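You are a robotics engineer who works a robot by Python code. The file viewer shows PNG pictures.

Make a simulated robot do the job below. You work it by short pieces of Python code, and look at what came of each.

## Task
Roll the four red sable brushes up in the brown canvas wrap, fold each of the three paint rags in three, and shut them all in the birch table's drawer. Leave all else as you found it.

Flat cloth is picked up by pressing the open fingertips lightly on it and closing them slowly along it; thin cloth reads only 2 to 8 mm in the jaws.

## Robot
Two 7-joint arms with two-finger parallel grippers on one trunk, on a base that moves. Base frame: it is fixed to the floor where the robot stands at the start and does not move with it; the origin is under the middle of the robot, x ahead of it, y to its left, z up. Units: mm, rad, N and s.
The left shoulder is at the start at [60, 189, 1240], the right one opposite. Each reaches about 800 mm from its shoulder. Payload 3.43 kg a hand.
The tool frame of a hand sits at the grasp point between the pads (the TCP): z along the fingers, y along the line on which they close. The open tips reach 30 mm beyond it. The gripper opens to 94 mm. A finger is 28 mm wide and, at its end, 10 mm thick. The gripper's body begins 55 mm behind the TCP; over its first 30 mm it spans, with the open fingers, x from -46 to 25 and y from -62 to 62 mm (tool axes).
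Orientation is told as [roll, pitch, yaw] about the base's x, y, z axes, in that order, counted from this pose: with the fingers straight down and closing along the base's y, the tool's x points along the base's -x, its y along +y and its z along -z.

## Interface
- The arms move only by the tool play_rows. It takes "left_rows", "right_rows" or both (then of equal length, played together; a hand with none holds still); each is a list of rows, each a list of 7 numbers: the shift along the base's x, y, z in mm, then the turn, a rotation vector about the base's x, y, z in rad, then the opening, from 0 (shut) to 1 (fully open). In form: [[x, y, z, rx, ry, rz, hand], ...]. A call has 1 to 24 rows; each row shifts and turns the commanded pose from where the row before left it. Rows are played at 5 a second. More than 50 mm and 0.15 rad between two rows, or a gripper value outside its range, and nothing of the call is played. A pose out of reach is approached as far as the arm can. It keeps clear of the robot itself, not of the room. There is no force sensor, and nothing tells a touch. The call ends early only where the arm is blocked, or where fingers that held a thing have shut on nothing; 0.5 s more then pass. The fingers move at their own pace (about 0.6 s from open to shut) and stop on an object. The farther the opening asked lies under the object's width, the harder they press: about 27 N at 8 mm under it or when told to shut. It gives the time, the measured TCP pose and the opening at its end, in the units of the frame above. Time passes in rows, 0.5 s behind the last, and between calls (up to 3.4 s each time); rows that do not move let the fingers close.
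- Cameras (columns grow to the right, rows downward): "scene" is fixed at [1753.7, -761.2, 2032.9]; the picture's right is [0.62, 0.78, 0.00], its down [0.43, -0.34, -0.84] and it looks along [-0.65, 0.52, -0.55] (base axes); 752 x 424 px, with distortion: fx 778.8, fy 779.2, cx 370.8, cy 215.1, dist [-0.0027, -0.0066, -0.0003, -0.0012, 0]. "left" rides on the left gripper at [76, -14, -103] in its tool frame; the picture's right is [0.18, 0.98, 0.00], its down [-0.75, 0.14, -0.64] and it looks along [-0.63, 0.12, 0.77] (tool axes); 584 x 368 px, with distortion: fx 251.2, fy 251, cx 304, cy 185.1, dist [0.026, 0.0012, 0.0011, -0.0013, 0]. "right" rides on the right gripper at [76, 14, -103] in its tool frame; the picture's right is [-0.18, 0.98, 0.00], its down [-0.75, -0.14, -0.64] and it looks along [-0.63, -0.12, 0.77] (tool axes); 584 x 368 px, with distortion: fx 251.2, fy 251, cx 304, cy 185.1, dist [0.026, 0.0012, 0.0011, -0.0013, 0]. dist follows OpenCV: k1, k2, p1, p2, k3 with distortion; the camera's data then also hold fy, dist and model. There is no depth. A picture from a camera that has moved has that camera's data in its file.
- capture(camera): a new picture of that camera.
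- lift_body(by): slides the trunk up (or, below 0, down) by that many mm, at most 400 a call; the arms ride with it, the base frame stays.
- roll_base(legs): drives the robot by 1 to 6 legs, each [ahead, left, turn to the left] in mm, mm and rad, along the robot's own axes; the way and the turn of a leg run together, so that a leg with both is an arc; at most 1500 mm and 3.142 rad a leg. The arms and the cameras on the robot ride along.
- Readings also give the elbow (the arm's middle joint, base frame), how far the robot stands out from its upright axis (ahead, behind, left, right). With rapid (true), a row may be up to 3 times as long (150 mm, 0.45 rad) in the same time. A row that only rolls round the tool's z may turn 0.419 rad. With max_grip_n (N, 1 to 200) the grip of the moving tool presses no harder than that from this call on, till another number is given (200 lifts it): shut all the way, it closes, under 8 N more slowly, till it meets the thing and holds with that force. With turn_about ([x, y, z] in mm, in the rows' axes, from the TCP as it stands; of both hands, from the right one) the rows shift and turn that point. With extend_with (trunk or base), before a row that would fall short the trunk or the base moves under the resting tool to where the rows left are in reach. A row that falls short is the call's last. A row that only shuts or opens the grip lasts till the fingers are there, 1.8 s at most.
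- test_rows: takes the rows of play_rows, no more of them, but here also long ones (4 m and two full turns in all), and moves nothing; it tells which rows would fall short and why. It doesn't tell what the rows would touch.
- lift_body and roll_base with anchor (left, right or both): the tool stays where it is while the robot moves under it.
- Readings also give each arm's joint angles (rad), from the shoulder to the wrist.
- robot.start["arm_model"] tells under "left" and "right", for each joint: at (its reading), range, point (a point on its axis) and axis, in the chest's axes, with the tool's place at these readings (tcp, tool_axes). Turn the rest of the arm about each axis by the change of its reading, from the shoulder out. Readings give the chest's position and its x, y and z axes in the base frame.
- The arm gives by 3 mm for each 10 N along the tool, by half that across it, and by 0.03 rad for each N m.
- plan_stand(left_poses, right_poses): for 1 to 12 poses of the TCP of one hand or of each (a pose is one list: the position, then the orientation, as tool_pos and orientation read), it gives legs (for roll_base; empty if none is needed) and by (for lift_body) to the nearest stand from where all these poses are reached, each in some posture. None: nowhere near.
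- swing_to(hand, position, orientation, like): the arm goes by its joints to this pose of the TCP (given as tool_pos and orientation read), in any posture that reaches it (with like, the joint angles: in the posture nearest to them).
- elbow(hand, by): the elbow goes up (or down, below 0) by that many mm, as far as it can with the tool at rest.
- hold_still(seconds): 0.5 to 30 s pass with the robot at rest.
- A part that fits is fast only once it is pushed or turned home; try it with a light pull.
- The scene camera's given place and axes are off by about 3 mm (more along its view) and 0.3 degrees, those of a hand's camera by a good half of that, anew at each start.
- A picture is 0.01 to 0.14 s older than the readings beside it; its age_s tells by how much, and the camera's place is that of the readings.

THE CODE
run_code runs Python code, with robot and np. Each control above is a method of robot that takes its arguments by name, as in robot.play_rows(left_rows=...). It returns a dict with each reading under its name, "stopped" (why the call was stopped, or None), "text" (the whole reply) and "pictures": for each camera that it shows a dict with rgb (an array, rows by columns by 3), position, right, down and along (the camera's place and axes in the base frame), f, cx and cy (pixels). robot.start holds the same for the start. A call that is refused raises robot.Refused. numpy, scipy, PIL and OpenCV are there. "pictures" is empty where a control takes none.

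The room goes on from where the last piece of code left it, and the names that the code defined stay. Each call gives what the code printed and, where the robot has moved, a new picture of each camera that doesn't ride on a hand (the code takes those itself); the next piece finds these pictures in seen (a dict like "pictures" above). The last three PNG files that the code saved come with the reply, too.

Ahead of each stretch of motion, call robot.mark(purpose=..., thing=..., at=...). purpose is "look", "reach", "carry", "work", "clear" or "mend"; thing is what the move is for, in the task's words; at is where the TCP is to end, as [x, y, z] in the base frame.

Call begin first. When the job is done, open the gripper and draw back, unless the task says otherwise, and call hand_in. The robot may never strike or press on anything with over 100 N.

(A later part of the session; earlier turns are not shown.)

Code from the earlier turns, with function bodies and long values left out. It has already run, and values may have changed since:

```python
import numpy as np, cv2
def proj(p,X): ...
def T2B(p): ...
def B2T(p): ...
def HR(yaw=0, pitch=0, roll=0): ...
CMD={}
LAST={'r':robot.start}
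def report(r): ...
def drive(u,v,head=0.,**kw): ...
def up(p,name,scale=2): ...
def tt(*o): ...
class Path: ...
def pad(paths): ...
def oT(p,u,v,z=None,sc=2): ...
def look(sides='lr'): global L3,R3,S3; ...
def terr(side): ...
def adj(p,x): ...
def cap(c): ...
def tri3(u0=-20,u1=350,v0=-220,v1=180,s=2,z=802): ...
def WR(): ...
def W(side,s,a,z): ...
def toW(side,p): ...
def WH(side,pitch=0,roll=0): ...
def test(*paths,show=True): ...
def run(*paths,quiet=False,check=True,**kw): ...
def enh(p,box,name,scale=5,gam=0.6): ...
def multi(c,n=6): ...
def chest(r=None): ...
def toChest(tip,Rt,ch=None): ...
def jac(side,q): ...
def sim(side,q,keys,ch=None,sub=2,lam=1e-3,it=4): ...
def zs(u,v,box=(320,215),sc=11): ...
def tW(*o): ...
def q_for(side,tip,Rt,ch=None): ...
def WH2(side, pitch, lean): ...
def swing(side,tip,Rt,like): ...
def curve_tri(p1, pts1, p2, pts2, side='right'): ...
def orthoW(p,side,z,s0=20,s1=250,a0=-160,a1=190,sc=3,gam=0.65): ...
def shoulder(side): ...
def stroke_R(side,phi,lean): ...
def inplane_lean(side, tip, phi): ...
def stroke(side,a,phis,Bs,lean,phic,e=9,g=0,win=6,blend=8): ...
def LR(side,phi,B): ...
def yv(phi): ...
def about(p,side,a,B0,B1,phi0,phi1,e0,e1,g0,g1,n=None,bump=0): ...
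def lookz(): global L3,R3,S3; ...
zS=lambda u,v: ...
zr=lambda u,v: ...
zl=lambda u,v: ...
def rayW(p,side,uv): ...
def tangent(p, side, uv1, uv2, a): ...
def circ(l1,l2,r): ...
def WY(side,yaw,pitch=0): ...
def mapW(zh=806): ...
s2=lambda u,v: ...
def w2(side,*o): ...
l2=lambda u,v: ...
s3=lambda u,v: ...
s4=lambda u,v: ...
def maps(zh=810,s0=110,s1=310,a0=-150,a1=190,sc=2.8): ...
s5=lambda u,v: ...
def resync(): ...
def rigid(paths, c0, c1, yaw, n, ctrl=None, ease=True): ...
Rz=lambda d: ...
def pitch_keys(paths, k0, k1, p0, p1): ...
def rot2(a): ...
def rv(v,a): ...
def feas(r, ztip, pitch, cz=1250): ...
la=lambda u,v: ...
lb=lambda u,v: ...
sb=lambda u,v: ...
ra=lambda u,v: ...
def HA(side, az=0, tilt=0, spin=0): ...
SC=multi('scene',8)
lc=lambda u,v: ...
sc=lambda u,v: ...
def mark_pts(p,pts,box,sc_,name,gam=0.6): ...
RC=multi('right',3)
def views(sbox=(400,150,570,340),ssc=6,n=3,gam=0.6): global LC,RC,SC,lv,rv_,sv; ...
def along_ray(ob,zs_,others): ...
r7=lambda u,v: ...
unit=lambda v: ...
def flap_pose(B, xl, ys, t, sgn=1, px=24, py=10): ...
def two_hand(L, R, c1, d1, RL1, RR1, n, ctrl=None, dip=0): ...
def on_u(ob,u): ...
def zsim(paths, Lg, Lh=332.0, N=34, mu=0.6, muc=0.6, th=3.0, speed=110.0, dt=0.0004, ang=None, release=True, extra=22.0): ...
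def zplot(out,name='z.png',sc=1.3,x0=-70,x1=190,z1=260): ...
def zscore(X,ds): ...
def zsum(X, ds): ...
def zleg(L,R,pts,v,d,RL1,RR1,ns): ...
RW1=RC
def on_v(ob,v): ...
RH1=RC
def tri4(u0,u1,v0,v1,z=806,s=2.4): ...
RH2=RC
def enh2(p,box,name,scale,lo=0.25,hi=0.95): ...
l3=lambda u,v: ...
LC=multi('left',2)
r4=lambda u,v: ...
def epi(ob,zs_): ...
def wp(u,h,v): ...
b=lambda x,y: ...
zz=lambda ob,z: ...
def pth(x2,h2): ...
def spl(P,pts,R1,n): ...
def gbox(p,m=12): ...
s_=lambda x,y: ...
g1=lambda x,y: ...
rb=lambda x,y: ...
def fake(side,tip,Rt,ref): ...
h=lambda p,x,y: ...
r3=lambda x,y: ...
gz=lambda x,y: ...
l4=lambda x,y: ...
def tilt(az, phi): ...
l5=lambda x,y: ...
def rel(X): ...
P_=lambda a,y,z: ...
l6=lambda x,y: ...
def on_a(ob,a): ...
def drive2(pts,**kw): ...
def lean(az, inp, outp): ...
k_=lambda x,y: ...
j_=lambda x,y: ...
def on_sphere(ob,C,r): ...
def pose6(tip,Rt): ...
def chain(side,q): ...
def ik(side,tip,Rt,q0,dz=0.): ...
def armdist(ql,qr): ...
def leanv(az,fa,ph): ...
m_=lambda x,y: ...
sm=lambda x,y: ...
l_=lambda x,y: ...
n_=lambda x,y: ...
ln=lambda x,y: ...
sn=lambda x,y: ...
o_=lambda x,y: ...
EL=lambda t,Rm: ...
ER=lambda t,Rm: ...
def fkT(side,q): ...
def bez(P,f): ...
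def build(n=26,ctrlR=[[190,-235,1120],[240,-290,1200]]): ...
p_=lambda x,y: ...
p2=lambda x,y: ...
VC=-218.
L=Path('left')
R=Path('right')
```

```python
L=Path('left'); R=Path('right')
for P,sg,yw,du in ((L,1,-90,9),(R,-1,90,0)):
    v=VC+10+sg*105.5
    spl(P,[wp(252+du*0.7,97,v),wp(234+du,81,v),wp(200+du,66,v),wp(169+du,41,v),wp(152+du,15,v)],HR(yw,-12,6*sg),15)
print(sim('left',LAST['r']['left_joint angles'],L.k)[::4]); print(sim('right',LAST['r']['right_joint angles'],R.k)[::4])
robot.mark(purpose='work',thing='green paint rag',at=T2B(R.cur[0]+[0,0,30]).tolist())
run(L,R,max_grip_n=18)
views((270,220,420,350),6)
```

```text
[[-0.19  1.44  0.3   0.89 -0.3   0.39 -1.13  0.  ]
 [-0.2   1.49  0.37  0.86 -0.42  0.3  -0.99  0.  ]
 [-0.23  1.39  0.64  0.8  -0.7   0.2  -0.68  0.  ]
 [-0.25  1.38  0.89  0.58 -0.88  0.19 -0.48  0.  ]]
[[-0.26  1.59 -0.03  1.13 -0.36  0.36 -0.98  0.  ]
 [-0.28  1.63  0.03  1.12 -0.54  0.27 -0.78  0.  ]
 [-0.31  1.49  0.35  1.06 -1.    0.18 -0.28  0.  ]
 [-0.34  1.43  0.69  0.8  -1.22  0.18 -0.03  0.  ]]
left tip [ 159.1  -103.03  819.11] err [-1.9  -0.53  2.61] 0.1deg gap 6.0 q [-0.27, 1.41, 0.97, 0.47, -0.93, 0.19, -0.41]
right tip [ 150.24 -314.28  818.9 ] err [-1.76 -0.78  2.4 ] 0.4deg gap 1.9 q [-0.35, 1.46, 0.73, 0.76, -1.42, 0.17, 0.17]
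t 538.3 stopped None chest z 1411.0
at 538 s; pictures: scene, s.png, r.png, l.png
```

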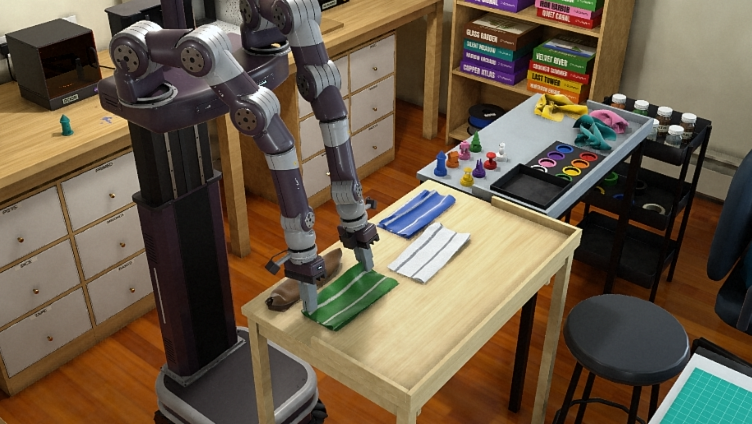

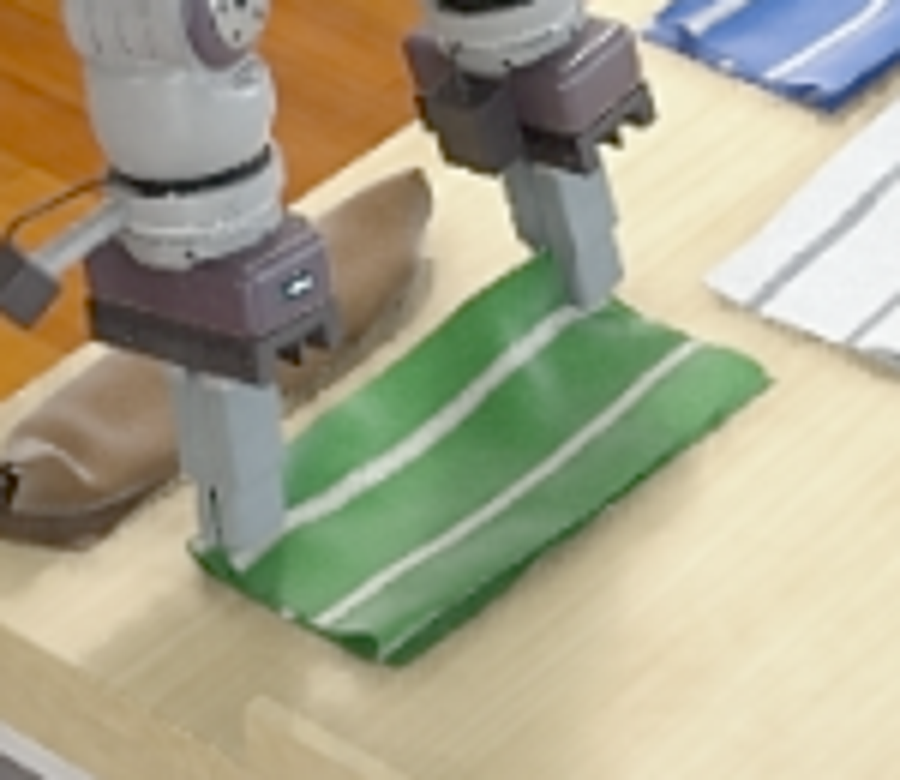

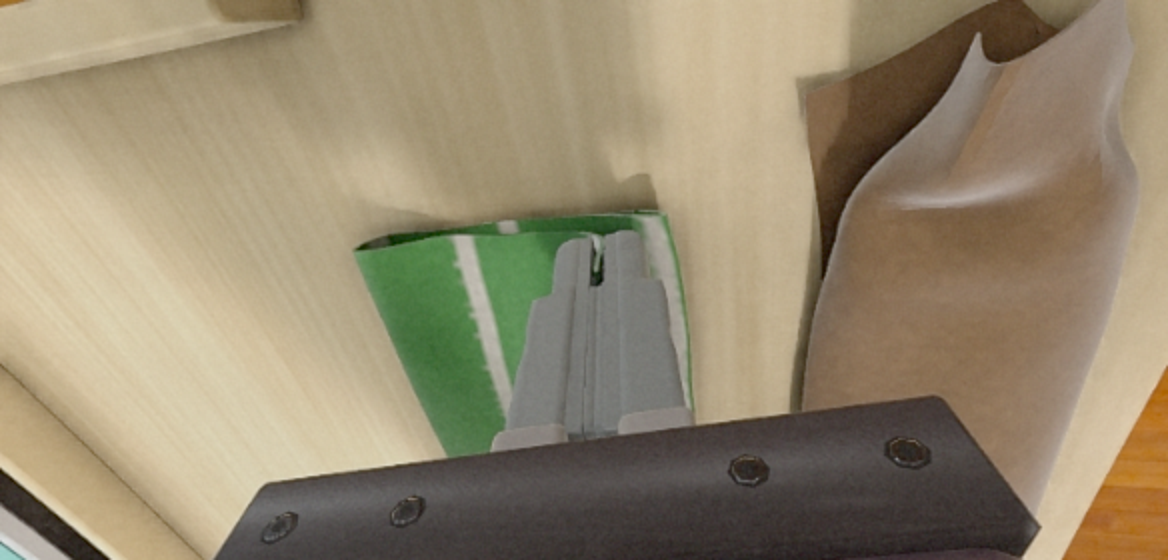

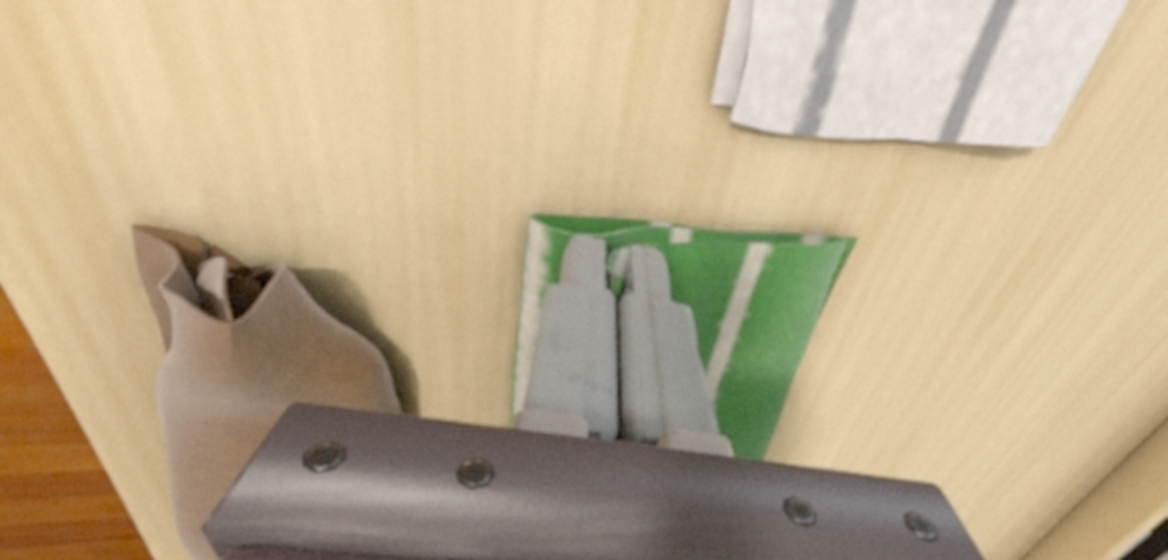

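```python
L=Path('left'); R=Path('right')
for P,sg,yw in ((L,1,-90),(R,-1,90)):
    P.by([-4,0,0],g=12,n=2); P.by([-28,0,2],HR(yw,-5,6*sg),g=13,n=4,ease=False); P.by([-6,8*sg,90],HR(yw,0,4*sg),g=36,n=5)
robot.mark(purpose='clear',thing='green paint rag',at=T2B(R.cur[0]+[0,0,30]).tolist())
try: run(L,R)
except RuntimeError as e_: print(e_)
views((250,170,490,360),4); RGf=RC; LGf=LC; SGf=SC
```

```text
left tip [121.74 -95.34 911.77] err [-1.26 -0.84  3.27] 0.3deg gap 35.8 q [-0.22, 1.18, 0.55, 1.31, -0.52, 0.13, -0.84]
right tip [ 113.13 -321.53  911.07] err [-0.87 -0.03  2.57] 0.3deg gap 36.5 q [-0.3, 1.36, 0.16, 1.59, -1.05, 0.07, -0.21]
t 541.0 stopped None chest z 1410.9
at 541 s; pictures: scene, s.png, r.png, l.png
```

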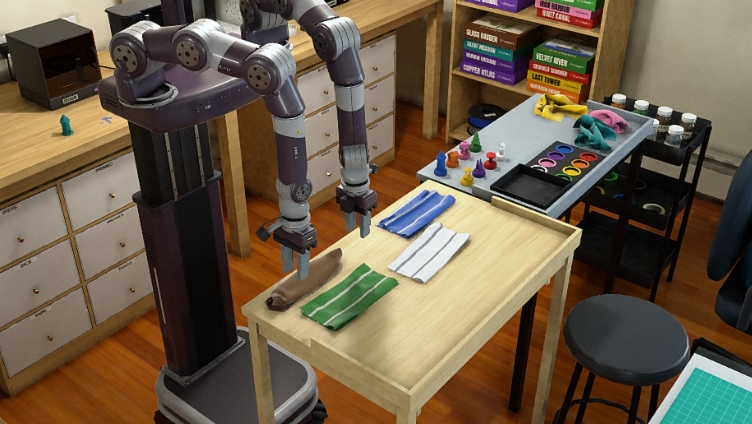

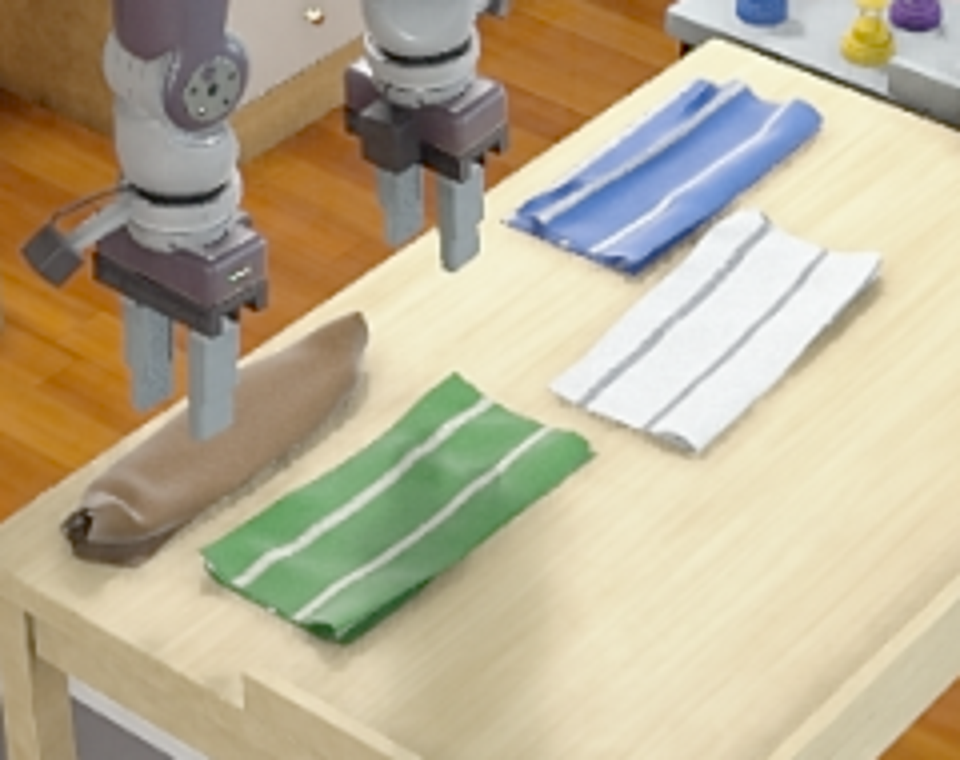

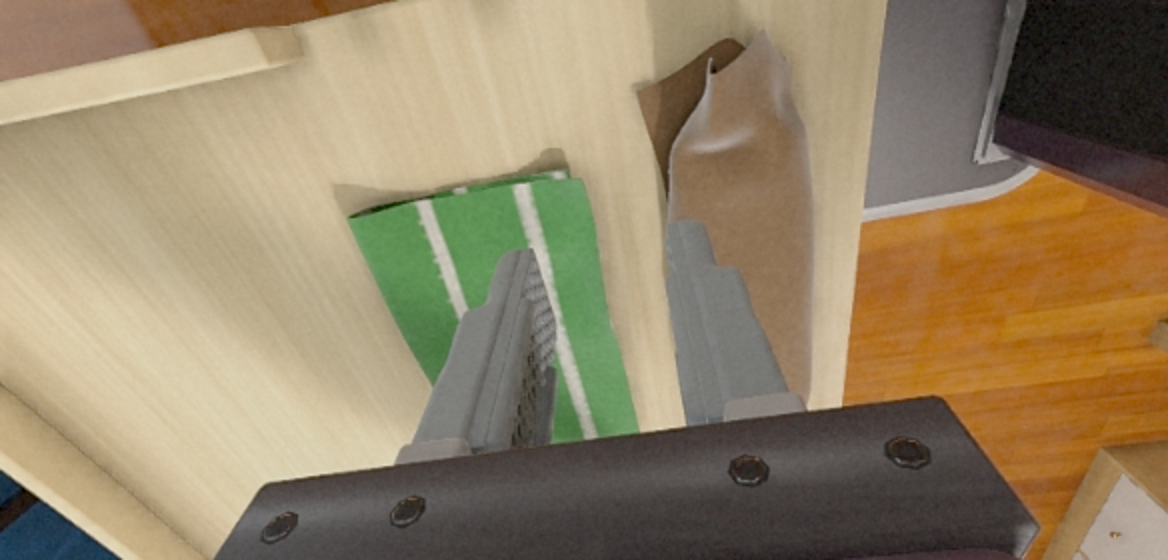

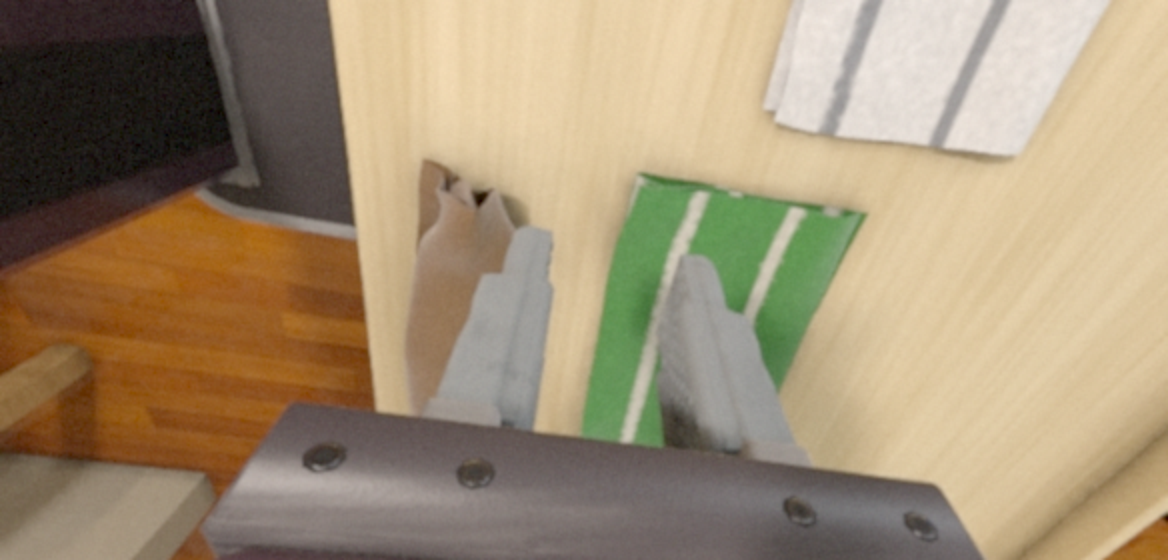

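```python
def hbox(p,m=25):
    P=np.array([proj(p,T2B(np.array(x,float)))[0] for x in [(u,v,z) for u in (-50,10) for v in (-90,90) for z in (700,801)]]); a=P.min(0)-m; b=P.max(0)+m
    H,W=p['rgb'].shape[:2]; return (int(max(0,a[0])),int(max(0,a[1])),int(min(W,b[0])),int(min(H,b[1])))
for nm in ('RW1','RH1','RH2'):
    p=globals()[nm]; b=hbox(p); print(nm,B2T(p['position']).round(0),b); enh(p,b,nm+'.png',min(6,int(1000/max(b[2]-b[0],b[3]-b[1]))),0.7)
```

```text
RW1 [ -30.   51. 1200.] (326, 0, 440, 86)
RH1 [ -8.  50. 954.] (336, 0, 584, 133)
RH2 [   5.   12. 1026.] (295, 0, 550, 107)
at 541 s; pictures: RW1.png, RH1.png, RH2.png
```

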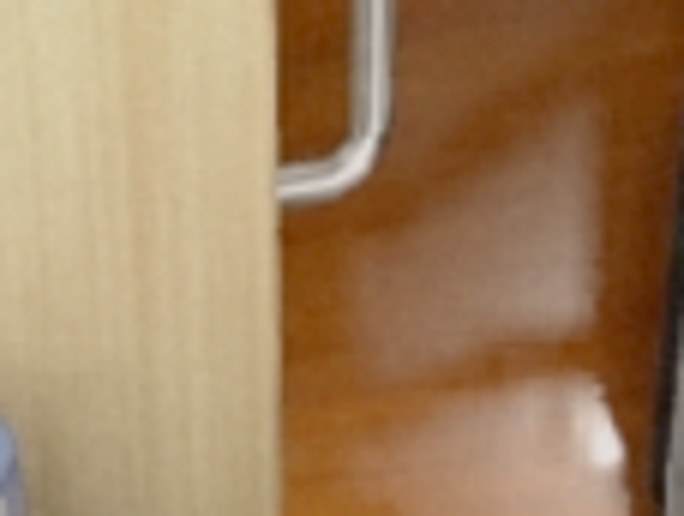

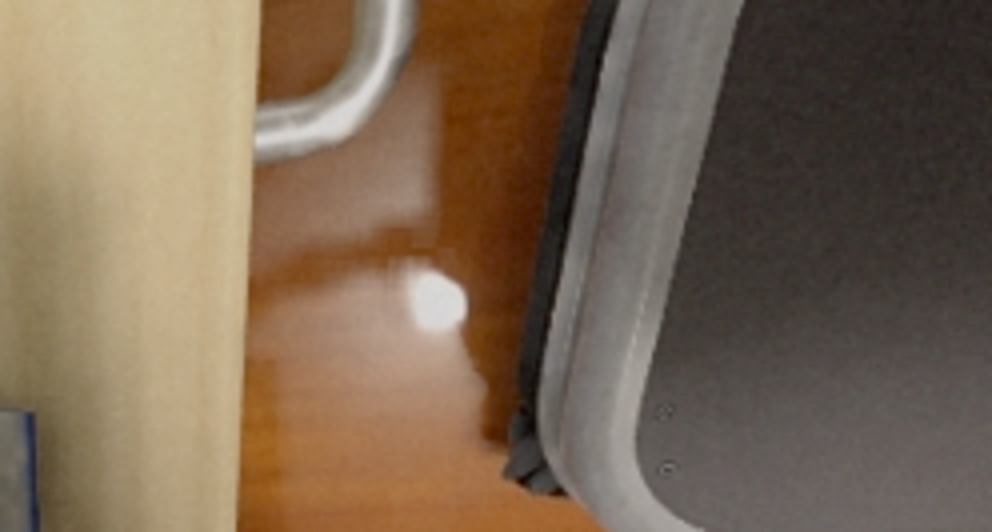

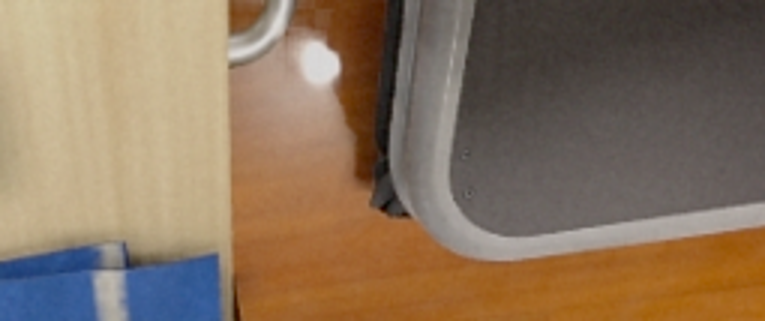

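```python
w=lambda x,y:(RW1,326+x/6-.5,y/6-.5); h1=lambda x,y:(RH1,336+x/4-.5,y/4-.5); h2=lambda x,y:(RH2,295+x/3-.5,y/3-.5)
print('bend',tt(w(352,165),h1(348,100),h2(266,33)),tt(w(352,165),h2(266,33)),tt(h1(348,100),h2(266,33)))
for z in (720,735,750):
    print(z,'bar',zz(w(374,30),z),zz(h1(386,5),z),'leg',zz(w(285,184),z),zz(h1(262,137),z),zz(h2(233,52),z))
print('edge',zz(w(276,100),801),zz(h1(255,130),801),zz(h2(228,50),801))
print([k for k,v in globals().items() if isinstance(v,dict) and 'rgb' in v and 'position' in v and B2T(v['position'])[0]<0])
print({k:B2T(p['position']).round(0) for k,p in robot.start['pictures'].items()})
```

```text
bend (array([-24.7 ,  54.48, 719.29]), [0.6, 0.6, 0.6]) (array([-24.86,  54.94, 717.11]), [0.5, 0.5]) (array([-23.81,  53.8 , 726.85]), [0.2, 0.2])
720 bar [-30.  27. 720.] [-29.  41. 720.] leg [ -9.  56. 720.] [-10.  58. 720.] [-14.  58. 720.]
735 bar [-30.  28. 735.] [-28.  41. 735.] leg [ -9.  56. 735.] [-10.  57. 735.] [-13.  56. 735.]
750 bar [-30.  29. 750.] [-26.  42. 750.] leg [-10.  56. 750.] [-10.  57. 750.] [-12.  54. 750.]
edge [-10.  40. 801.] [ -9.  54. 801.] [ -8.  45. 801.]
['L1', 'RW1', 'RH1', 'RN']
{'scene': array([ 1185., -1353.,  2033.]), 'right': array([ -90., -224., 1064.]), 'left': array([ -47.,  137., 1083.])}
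at 541 s; pictures: none, as the robot has not moved
```

```python
robot.mark(purpose='reach',thing="birch table's drawer handle",at=T2B(np.array([-45,0,740.])).tolist())
drive(-560,-226); resync()
views((130,170,330,400),4); LD1=LC; RD1=RC
```

```text
left tip [-148.14  -97.54  912.17] err [0. 0. 0.] 0.0deg gap 35.8 q [-0.22, 1.18, 0.55, 1.31, -0.52, 0.13, -0.84]
right tip [-156.85 -323.73  911.77] err [0. 0. 0.] 0.0deg gap 36.5 q [-0.3, 1.39, 0.12, 1.61, -1.02, 0.07, -0.24]
t 543.4 stopped None chest z 1411.5
robot T [-560.29 -224.74    0.  ] 0.001
at 543 s; pictures: scene, s.png, r.png, l.png
```

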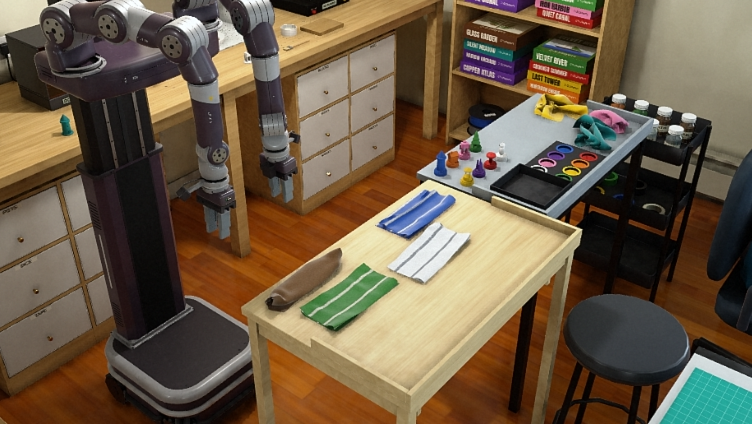

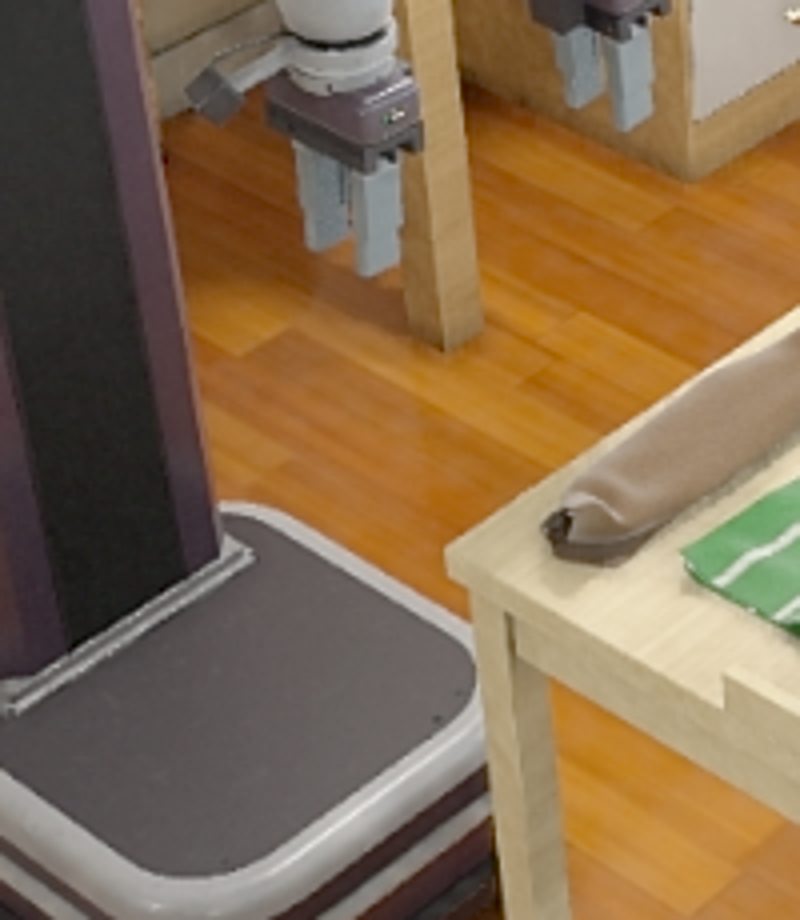

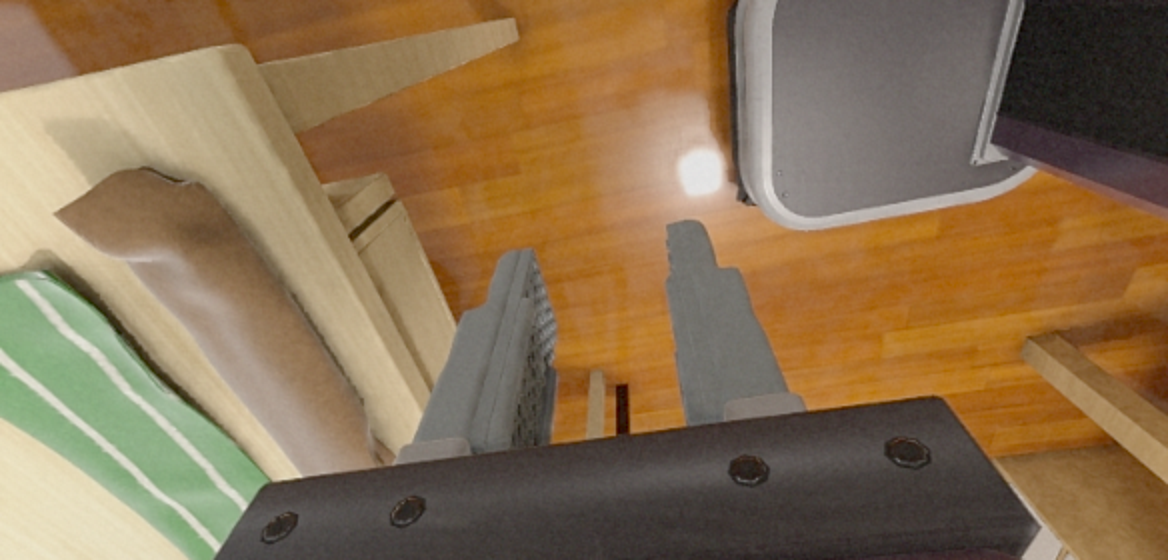

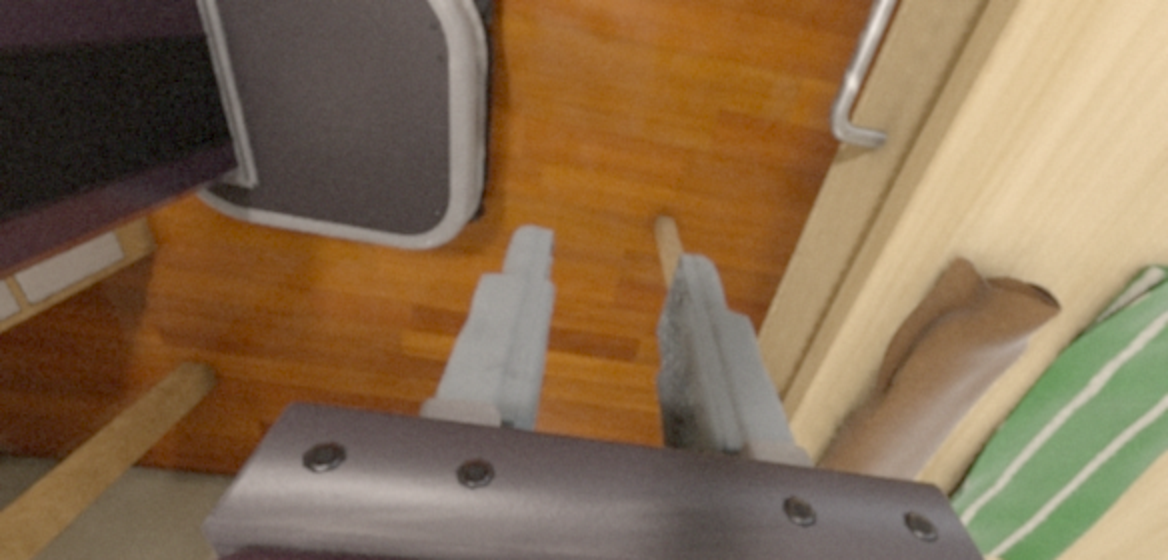

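```python
views(sbox=(330,100,620,400),ssc=3)
enh(RC,(0,0,584,368),'r.png',2,gam=0.6); enh(LC,(0,0,584,368),'l.png',2,gam=0.6)
report(LAST['r'])
print(LAST['r']['text'][:1500])
```

```text
left tip [-148.14  -97.54  912.17] err [0. 0. 1.] 0.0deg gap 35.8 q [-0.22, 1.18, 0.55, 1.31, -0.52, 0.13, -0.84]
right tip [-156.85 -323.73  911.77] err [0. 0. 1.] 0.0deg gap 36.5 q [-0.3, 1.39, 0.12, 1.61, -1.02, 0.07, -0.24]
t 543.4 stopped None chest z 1411.5
time: 543.4
left_tool_pos: [182.7, 177.0, 942.1]
left_orientation: [-0.002, 0.068, -1.358]
left_finger_gap: 35.8
left_joint angles: [-0.216, 1.178, 0.55, 1.311, -0.524, 0.134, -0.84]
left_elbow: [123.1, 163.0, 1413.1]
right_tool_pos: [221.7, -41.9, 941.7]
right_orientation: [-0.002, 0.066, 1.786]
right_finger_gap: 36.5
right_joint angles: [-0.3, 1.386, 0.12, 1.614, -1.025, 0.075, -0.241]
right_elbow: [182.0, -49.0, 1417.0]
trunk travel left (down, up): [-984.0, 6.0]
robot x, y, heading: [-193.1, -33.6, 0.217]
stands out: [460.0, 260.0, 270.0, 270.0]
chest position: [-191.0, -34.8, 1411.5]
chest axes: [[0.9761, 0.2175, -0.001], [-0.2175, 0.9761, -0.0002], [0.0009, 0.0004, 1.0]]
at 543 s; pictures: s.png, r.png, l.png
```

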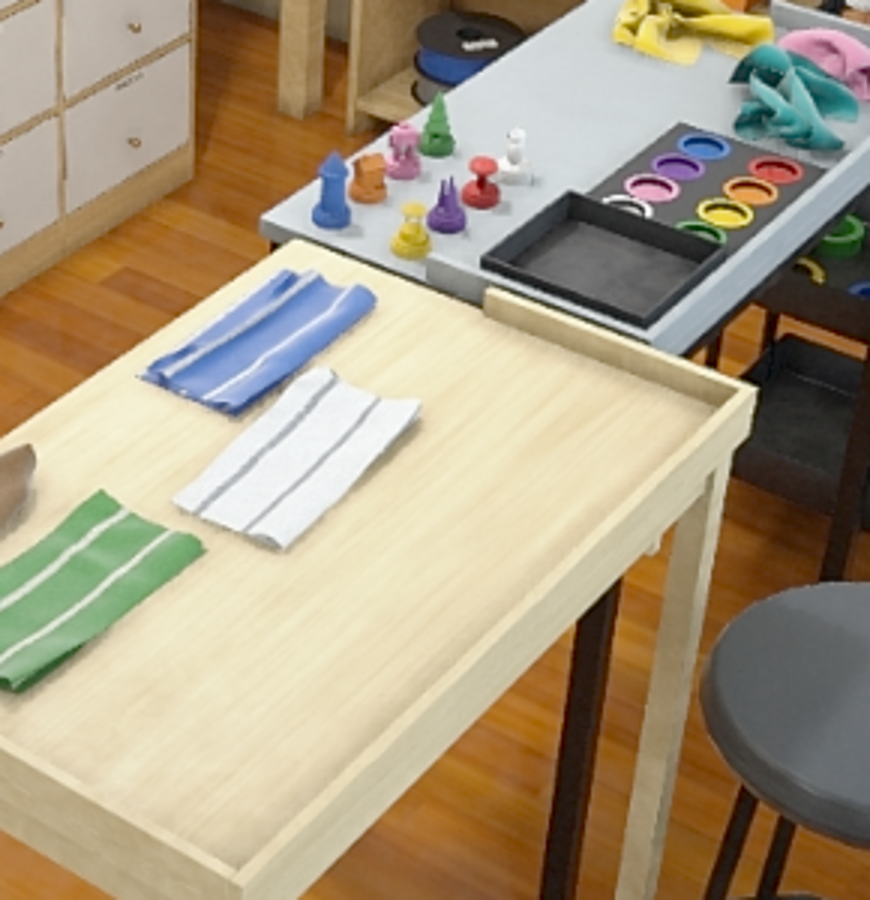

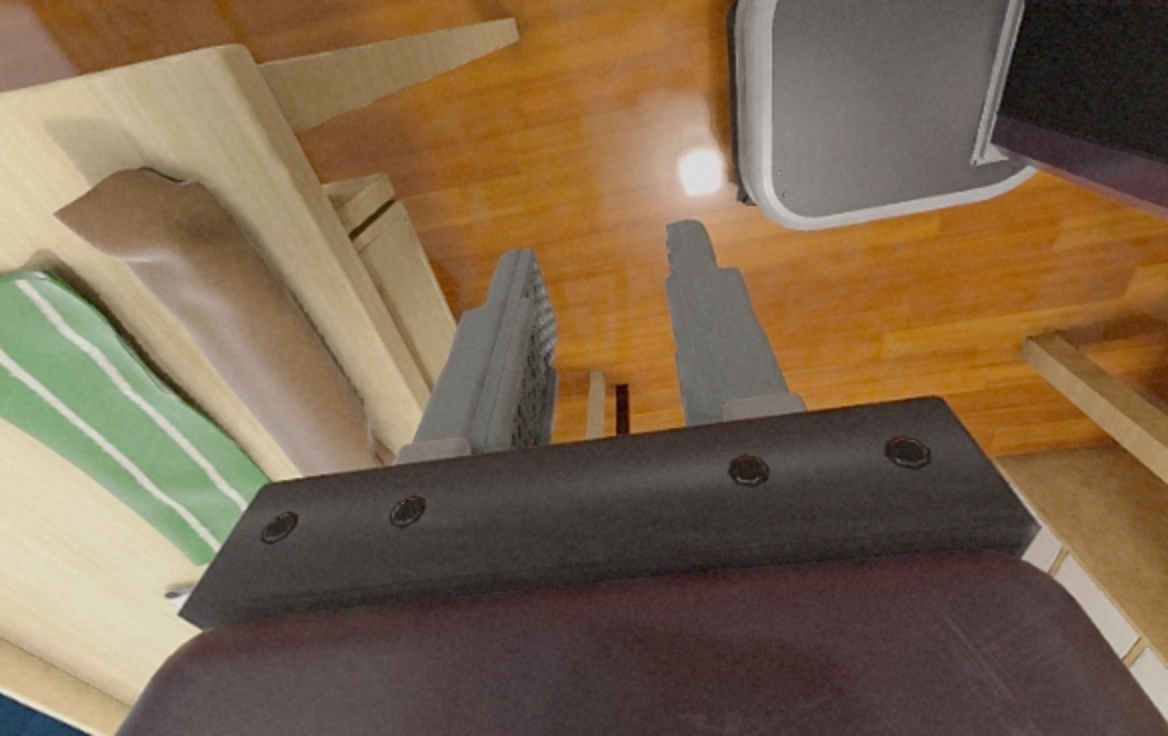

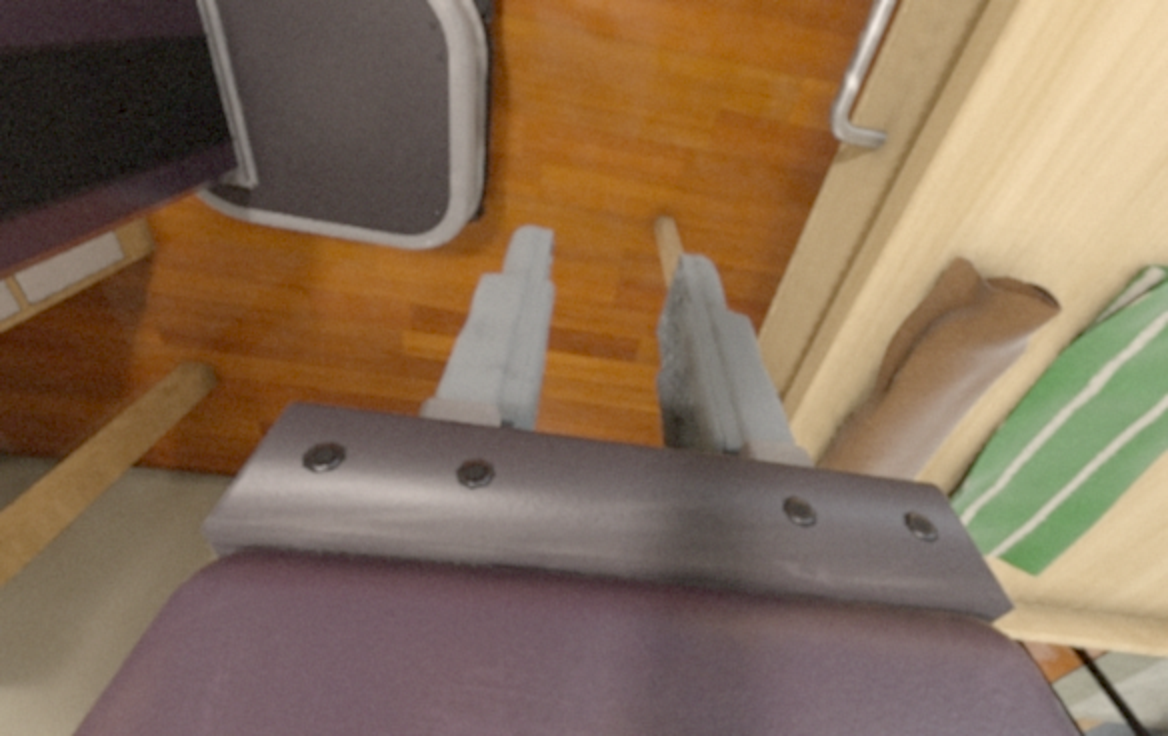

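```python
enh(RC,(120,10,260,230),'r.png',5,gam=0.6); enh(LC,(360,0,520,220),'l.png',5,gam=0.6)
for u in (0,5,10,20):
    print(u,[on_u(rv_(*p),u).round(0) for p in [(400,200),(388,176),(352,240),(322,186),(455,320),(430,390)]])
for u in (-25,-21,-15):
    print(u,[on_u(lv(*p),u).round(0) for p in [(838,125),(890,0)]])
for u in (5,10,15,20):
    print(u,[on_u(lv(*p),u).round(0) for p in [(883,138),(835,150),(760,325),(985,0),(785,395)]])
```

```text
0 [array([   0., -304.,  689.]), array([   0., -321.,  691.]), array([   0., -306.,  768.]), array([   0., -337.,  769.]), array([  -0., -201.,  683.]), array([   0., -191.,  766.])]
5 [array([   5., -302.,  678.]), array([   5., -319.,  681.]), array([   5., -303.,  759.]), array([   5., -336.,  761.]), array([   5., -195.,  673.]), array([   5., -185.,  758.])]
10 [array([  10., -299.,  668.]), array([  10., -317.,  670.]), array([  10., -301.,  751.]), array([  10., -334.,  753.]), array([  10., -190.,  662.]), array([  10., -179.,  750.])]
20 [array([  20., -294.,  647.]), array([  20., -313.,  649.]), array([  20., -296.,  735.]), array([  20., -331.,  737.]), array([  20., -179.,  640.]), array([  20., -168.,  733.])]
-25 [array([-25., -61., 747.]), array([-25.,  -6., 746.])]
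-21 [array([-21., -62., 738.]), array([-21.,  -5., 737.])]
-15 [array([-15., -63., 724.]), array([-15.,  -4., 724.])]
5 [array([  5., -63., 742.]), array([  5., -81., 691.]), array([   5., -219.,  690.]), array([  5.,  -1., 771.]), array([   5., -228.,  772.])]
10 [array([ 10., -64., 733.]), array([ 10., -82., 680.]), array([  10., -225.,  679.]), array([ 10.,  -0., 762.]), array([  10., -234.,  764.])]
15 [array([ 15., -65., 724.]), array([ 15., -84., 669.]), array([  15., -230.,  668.]), array([ 15.,   1., 754.]), array([  15., -240.,  755.])]
20 [array([ 20., -66., 714.]), array([ 20., -85., 659.]), array([  20., -236.,  657.]), array([ 20.,   2., 746.]), array([  20., -246.,  747.])]
at 543 s; pictures: r.png, l.png
```

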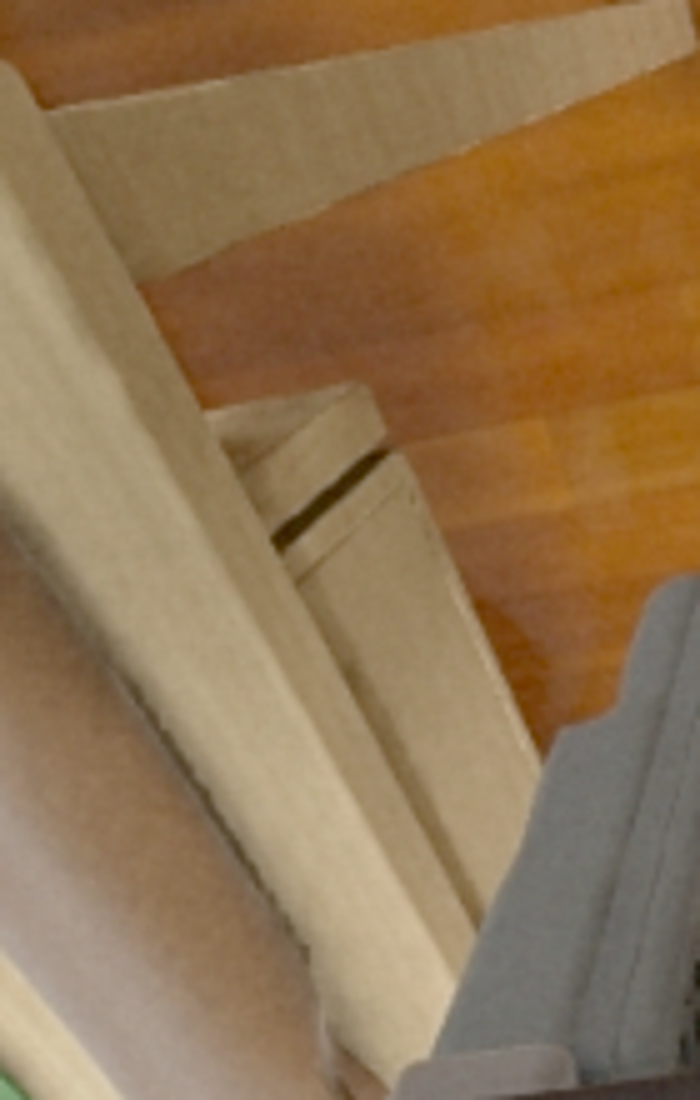

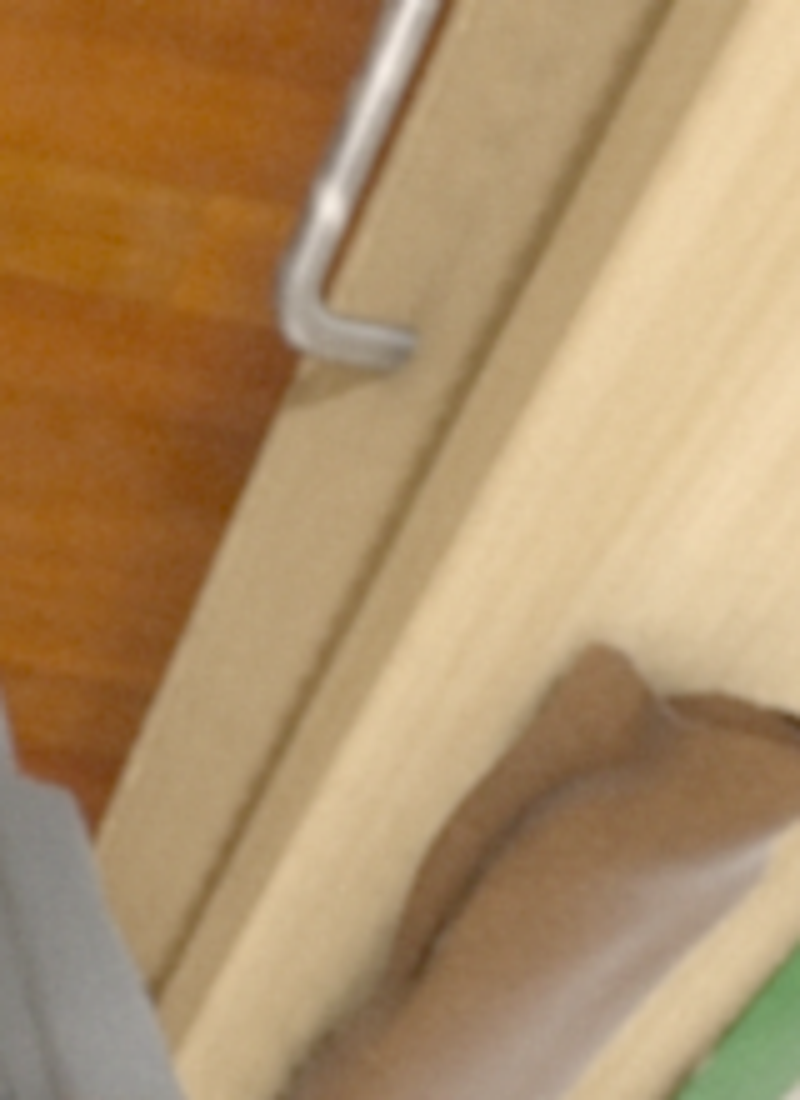

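```python
z5=lambda x,y:(LC,*zs(x,y,(360,0),5))
print('top edge',zz(z5(750,0),803),zz(z5(180,1060),803))
for u in (0,4): print('bottom edge',on_u(z5(680,0),u).round(0),on_u(z5(160,1000),u).round(0))
for z in (716,722,728):
    print(z,'bar',zz(z5(412,0),z),zz(z5(330,190),z),zz(z5(300,290),z),'root',zz(z5(412,345),z))
z5r=lambda x,y:(RC,*zs(x,y,(120,10),5))
print('top edge R',zz(z5r(10,170),801),zz(z5r(440,1040),801))
```

```text
top edge [ -1.  -2. 803.] [   0. -228.  803.]
bottom edge [  0.  -2. 784.] [   0. -225.  782.]
bottom edge [  4.  -1. 777.] [   4. -230.  775.]
716 bar [-14.  -4. 716.] [-15. -39. 716.] [-12. -59. 716.] root [ 20. -66. 716.]
722 bar [-17.  -4. 722.] [-18. -39. 722.] [-15. -58. 722.] root [ 17. -65. 722.]
728 bar [-20.  -5. 728.] [-20. -38. 728.] [-18. -58. 728.] root [ 13. -64. 728.]
top edge R [  -8. -387.  801.] [   4. -179.  801.]
at 543 s; pictures: none, as the robot has not moved
```

```python
c_,A_=chest(); 
qL=LAST['r']['left_joint angles']; qR=LAST['r']['right_joint angles']
ch=chain('left',qL); print(np.linalg.norm(np.diff(ch,axis=0),axis=1).round(0))
BAR=np.array([-17.,0,722])
def tipbar(b,pitch,beyond=15): 
    R_=HR(-90,pitch); return np.array(b,float)+beyond*R_[:,2],R_
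for dz in (-100,-140,-180,-210):
    print('dz',dz)
    for du,p in ((0,-38),(-100,-25),(-200,-12),(-300,-3),(-350,0)):
        t,R_=tipbar(BAR+[du,0,0],p); q,e=ik('left',t,R_,qL,dz); print('  ',du,p,q.round(2),round(e,2))
    q,e=ik('right',CMD['right'][0],CMD['right'][1],qR,dz); print('   right',q.round(2),round(e,2))
```

```text
[100. 159. 162.  93. 184.  70. 135.]
dz -100
   0 -38 [ 0.11  1.8   0.42  0.71 -0.16 -0.45 -1.51] 0.0
   -100 -25 [ 0.13  1.56  0.64  0.97 -0.13 -0.47 -1.58] 0.0
   -200 -12 [ 0.16  1.45  0.76  1.15 -0.09 -0.42 -1.65] 0.0
   -300 -3 [ 0.22  1.44  0.85  1.27 -0.03 -0.47 -1.77] 0.0
   -350 0 [ 0.28  1.46  0.9   1.31 -0.   -0.53 -1.85] 0.0
   right [-0.3   1.16 -0.04  1.94 -0.6   0.11 -0.66] 0.01
dz -140
   0 -38 [ 0.11  1.58  0.54  0.87 -0.14 -0.51 -1.53] 0.0
   -100 -25 [ 0.13  1.38  0.72  1.11 -0.12 -0.5  -1.59] 0.0
   -200 -12 [ 0.16  1.28  0.81  1.29 -0.08 -0.45 -1.66] 0.0
   -300 -3 [ 0.22  1.27  0.9   1.42 -0.03 -0.5  -1.77] 0.0
   -350 0 [ 0.28  1.29  0.96  1.46 -0.   -0.56 -1.85] 0.0
   right [-0.3   1.03 -0.03  2.   -0.41  0.16 -0.86] 0.01
dz -180
   0 -38 [ 0.11  1.4   0.62  1.01 -0.13 -0.55 -1.54] 0.0
   -100 -25 [ 0.13  1.21  0.77  1.25 -0.12 -0.52 -1.59] 0.0
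   -200 -12 [ 0.16  1.12  0.85  1.42 -0.08 -0.46 -1.66] 0.0
   -300 -3 [ 0.22  1.11  0.94  1.56 -0.03 -0.52 -1.77] 0.0
   -350 0 [ 0.28  1.13  0.99  1.6  -0.   -0.59 -1.85] 0.0
   right [-0.3   0.9  -0.01  2.05 -0.28  0.23 -0.98] 0.01
dz -210
   0 -38 [ 0.11  1.27  0.66  1.1  -0.13 -0.56 -1.55] 0.0
   -100 -25 [ 0.13  1.09  0.79  1.34 -0.12 -0.52 -1.59] 0.0
   -200 -12 [ 0.16  1.    0.86  1.53 -0.08 -0.46 -1.66] 0.0
   -300 -3 [ 0.22  1.    0.95  1.67 -0.03 -0.52 -1.77] 0.0
   -350 0 [ 0.28  1.02  1.    1.72 -0.   -0.6  -1.85] 0.0
   right [-0.3   0.81 -0.01  2.07 -0.22  0.3  -1.05] 0.01
at 543 s; pictures: none, as the robot has not moved
```

```python
tg,Rg=tipbar(BAR,-38)
robot.mark(purpose='reach',thing="drawer handle",at=T2B(tg-30*Rg[:,2]).tolist())
r=robot.lift_body(by=-140,anchor='right'); LAST['r']=r; print(r['text'][:200]); resync(); report(r); c_,A_=chest()
views(sbox=(230,100,520,400),ssc=3); LD2=LC; RD2=RC
enh(RC,(0,0,584,368),'r.png',2,gam=0.6); enh(LC,(0,0,584,368),'l.png',2,gam=0.6)
```

```text
time: 546.5
left_tool_pos: [183.4, 177.1, 905.5]
left_orientation: [-0.003, 0.07, -1.358]
left_finger_gap: 35.8
left_joint angles: [-0.216, 1.232, 0.546, 1.262, -0.525, 0.134, -0.838]
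left_elbow: [123
left tip [-147.46  -97.53  875.57] err [0. 0. 1.] 0.1deg gap 35.8 q [-0.22, 1.23, 0.55, 1.26, -0.53, 0.13, -0.84]
right tip [-155.93 -323.94  912.77] err [0. 0. 1.] 0.1deg gap 36.5 q [-0.3, 1.3, 0.15, 1.66, -0.94, 0.08, -0.33]
t 546.5 stopped None chest z 1390.5
at 547 s; pictures: scene, s.png, r.png, l.png
```

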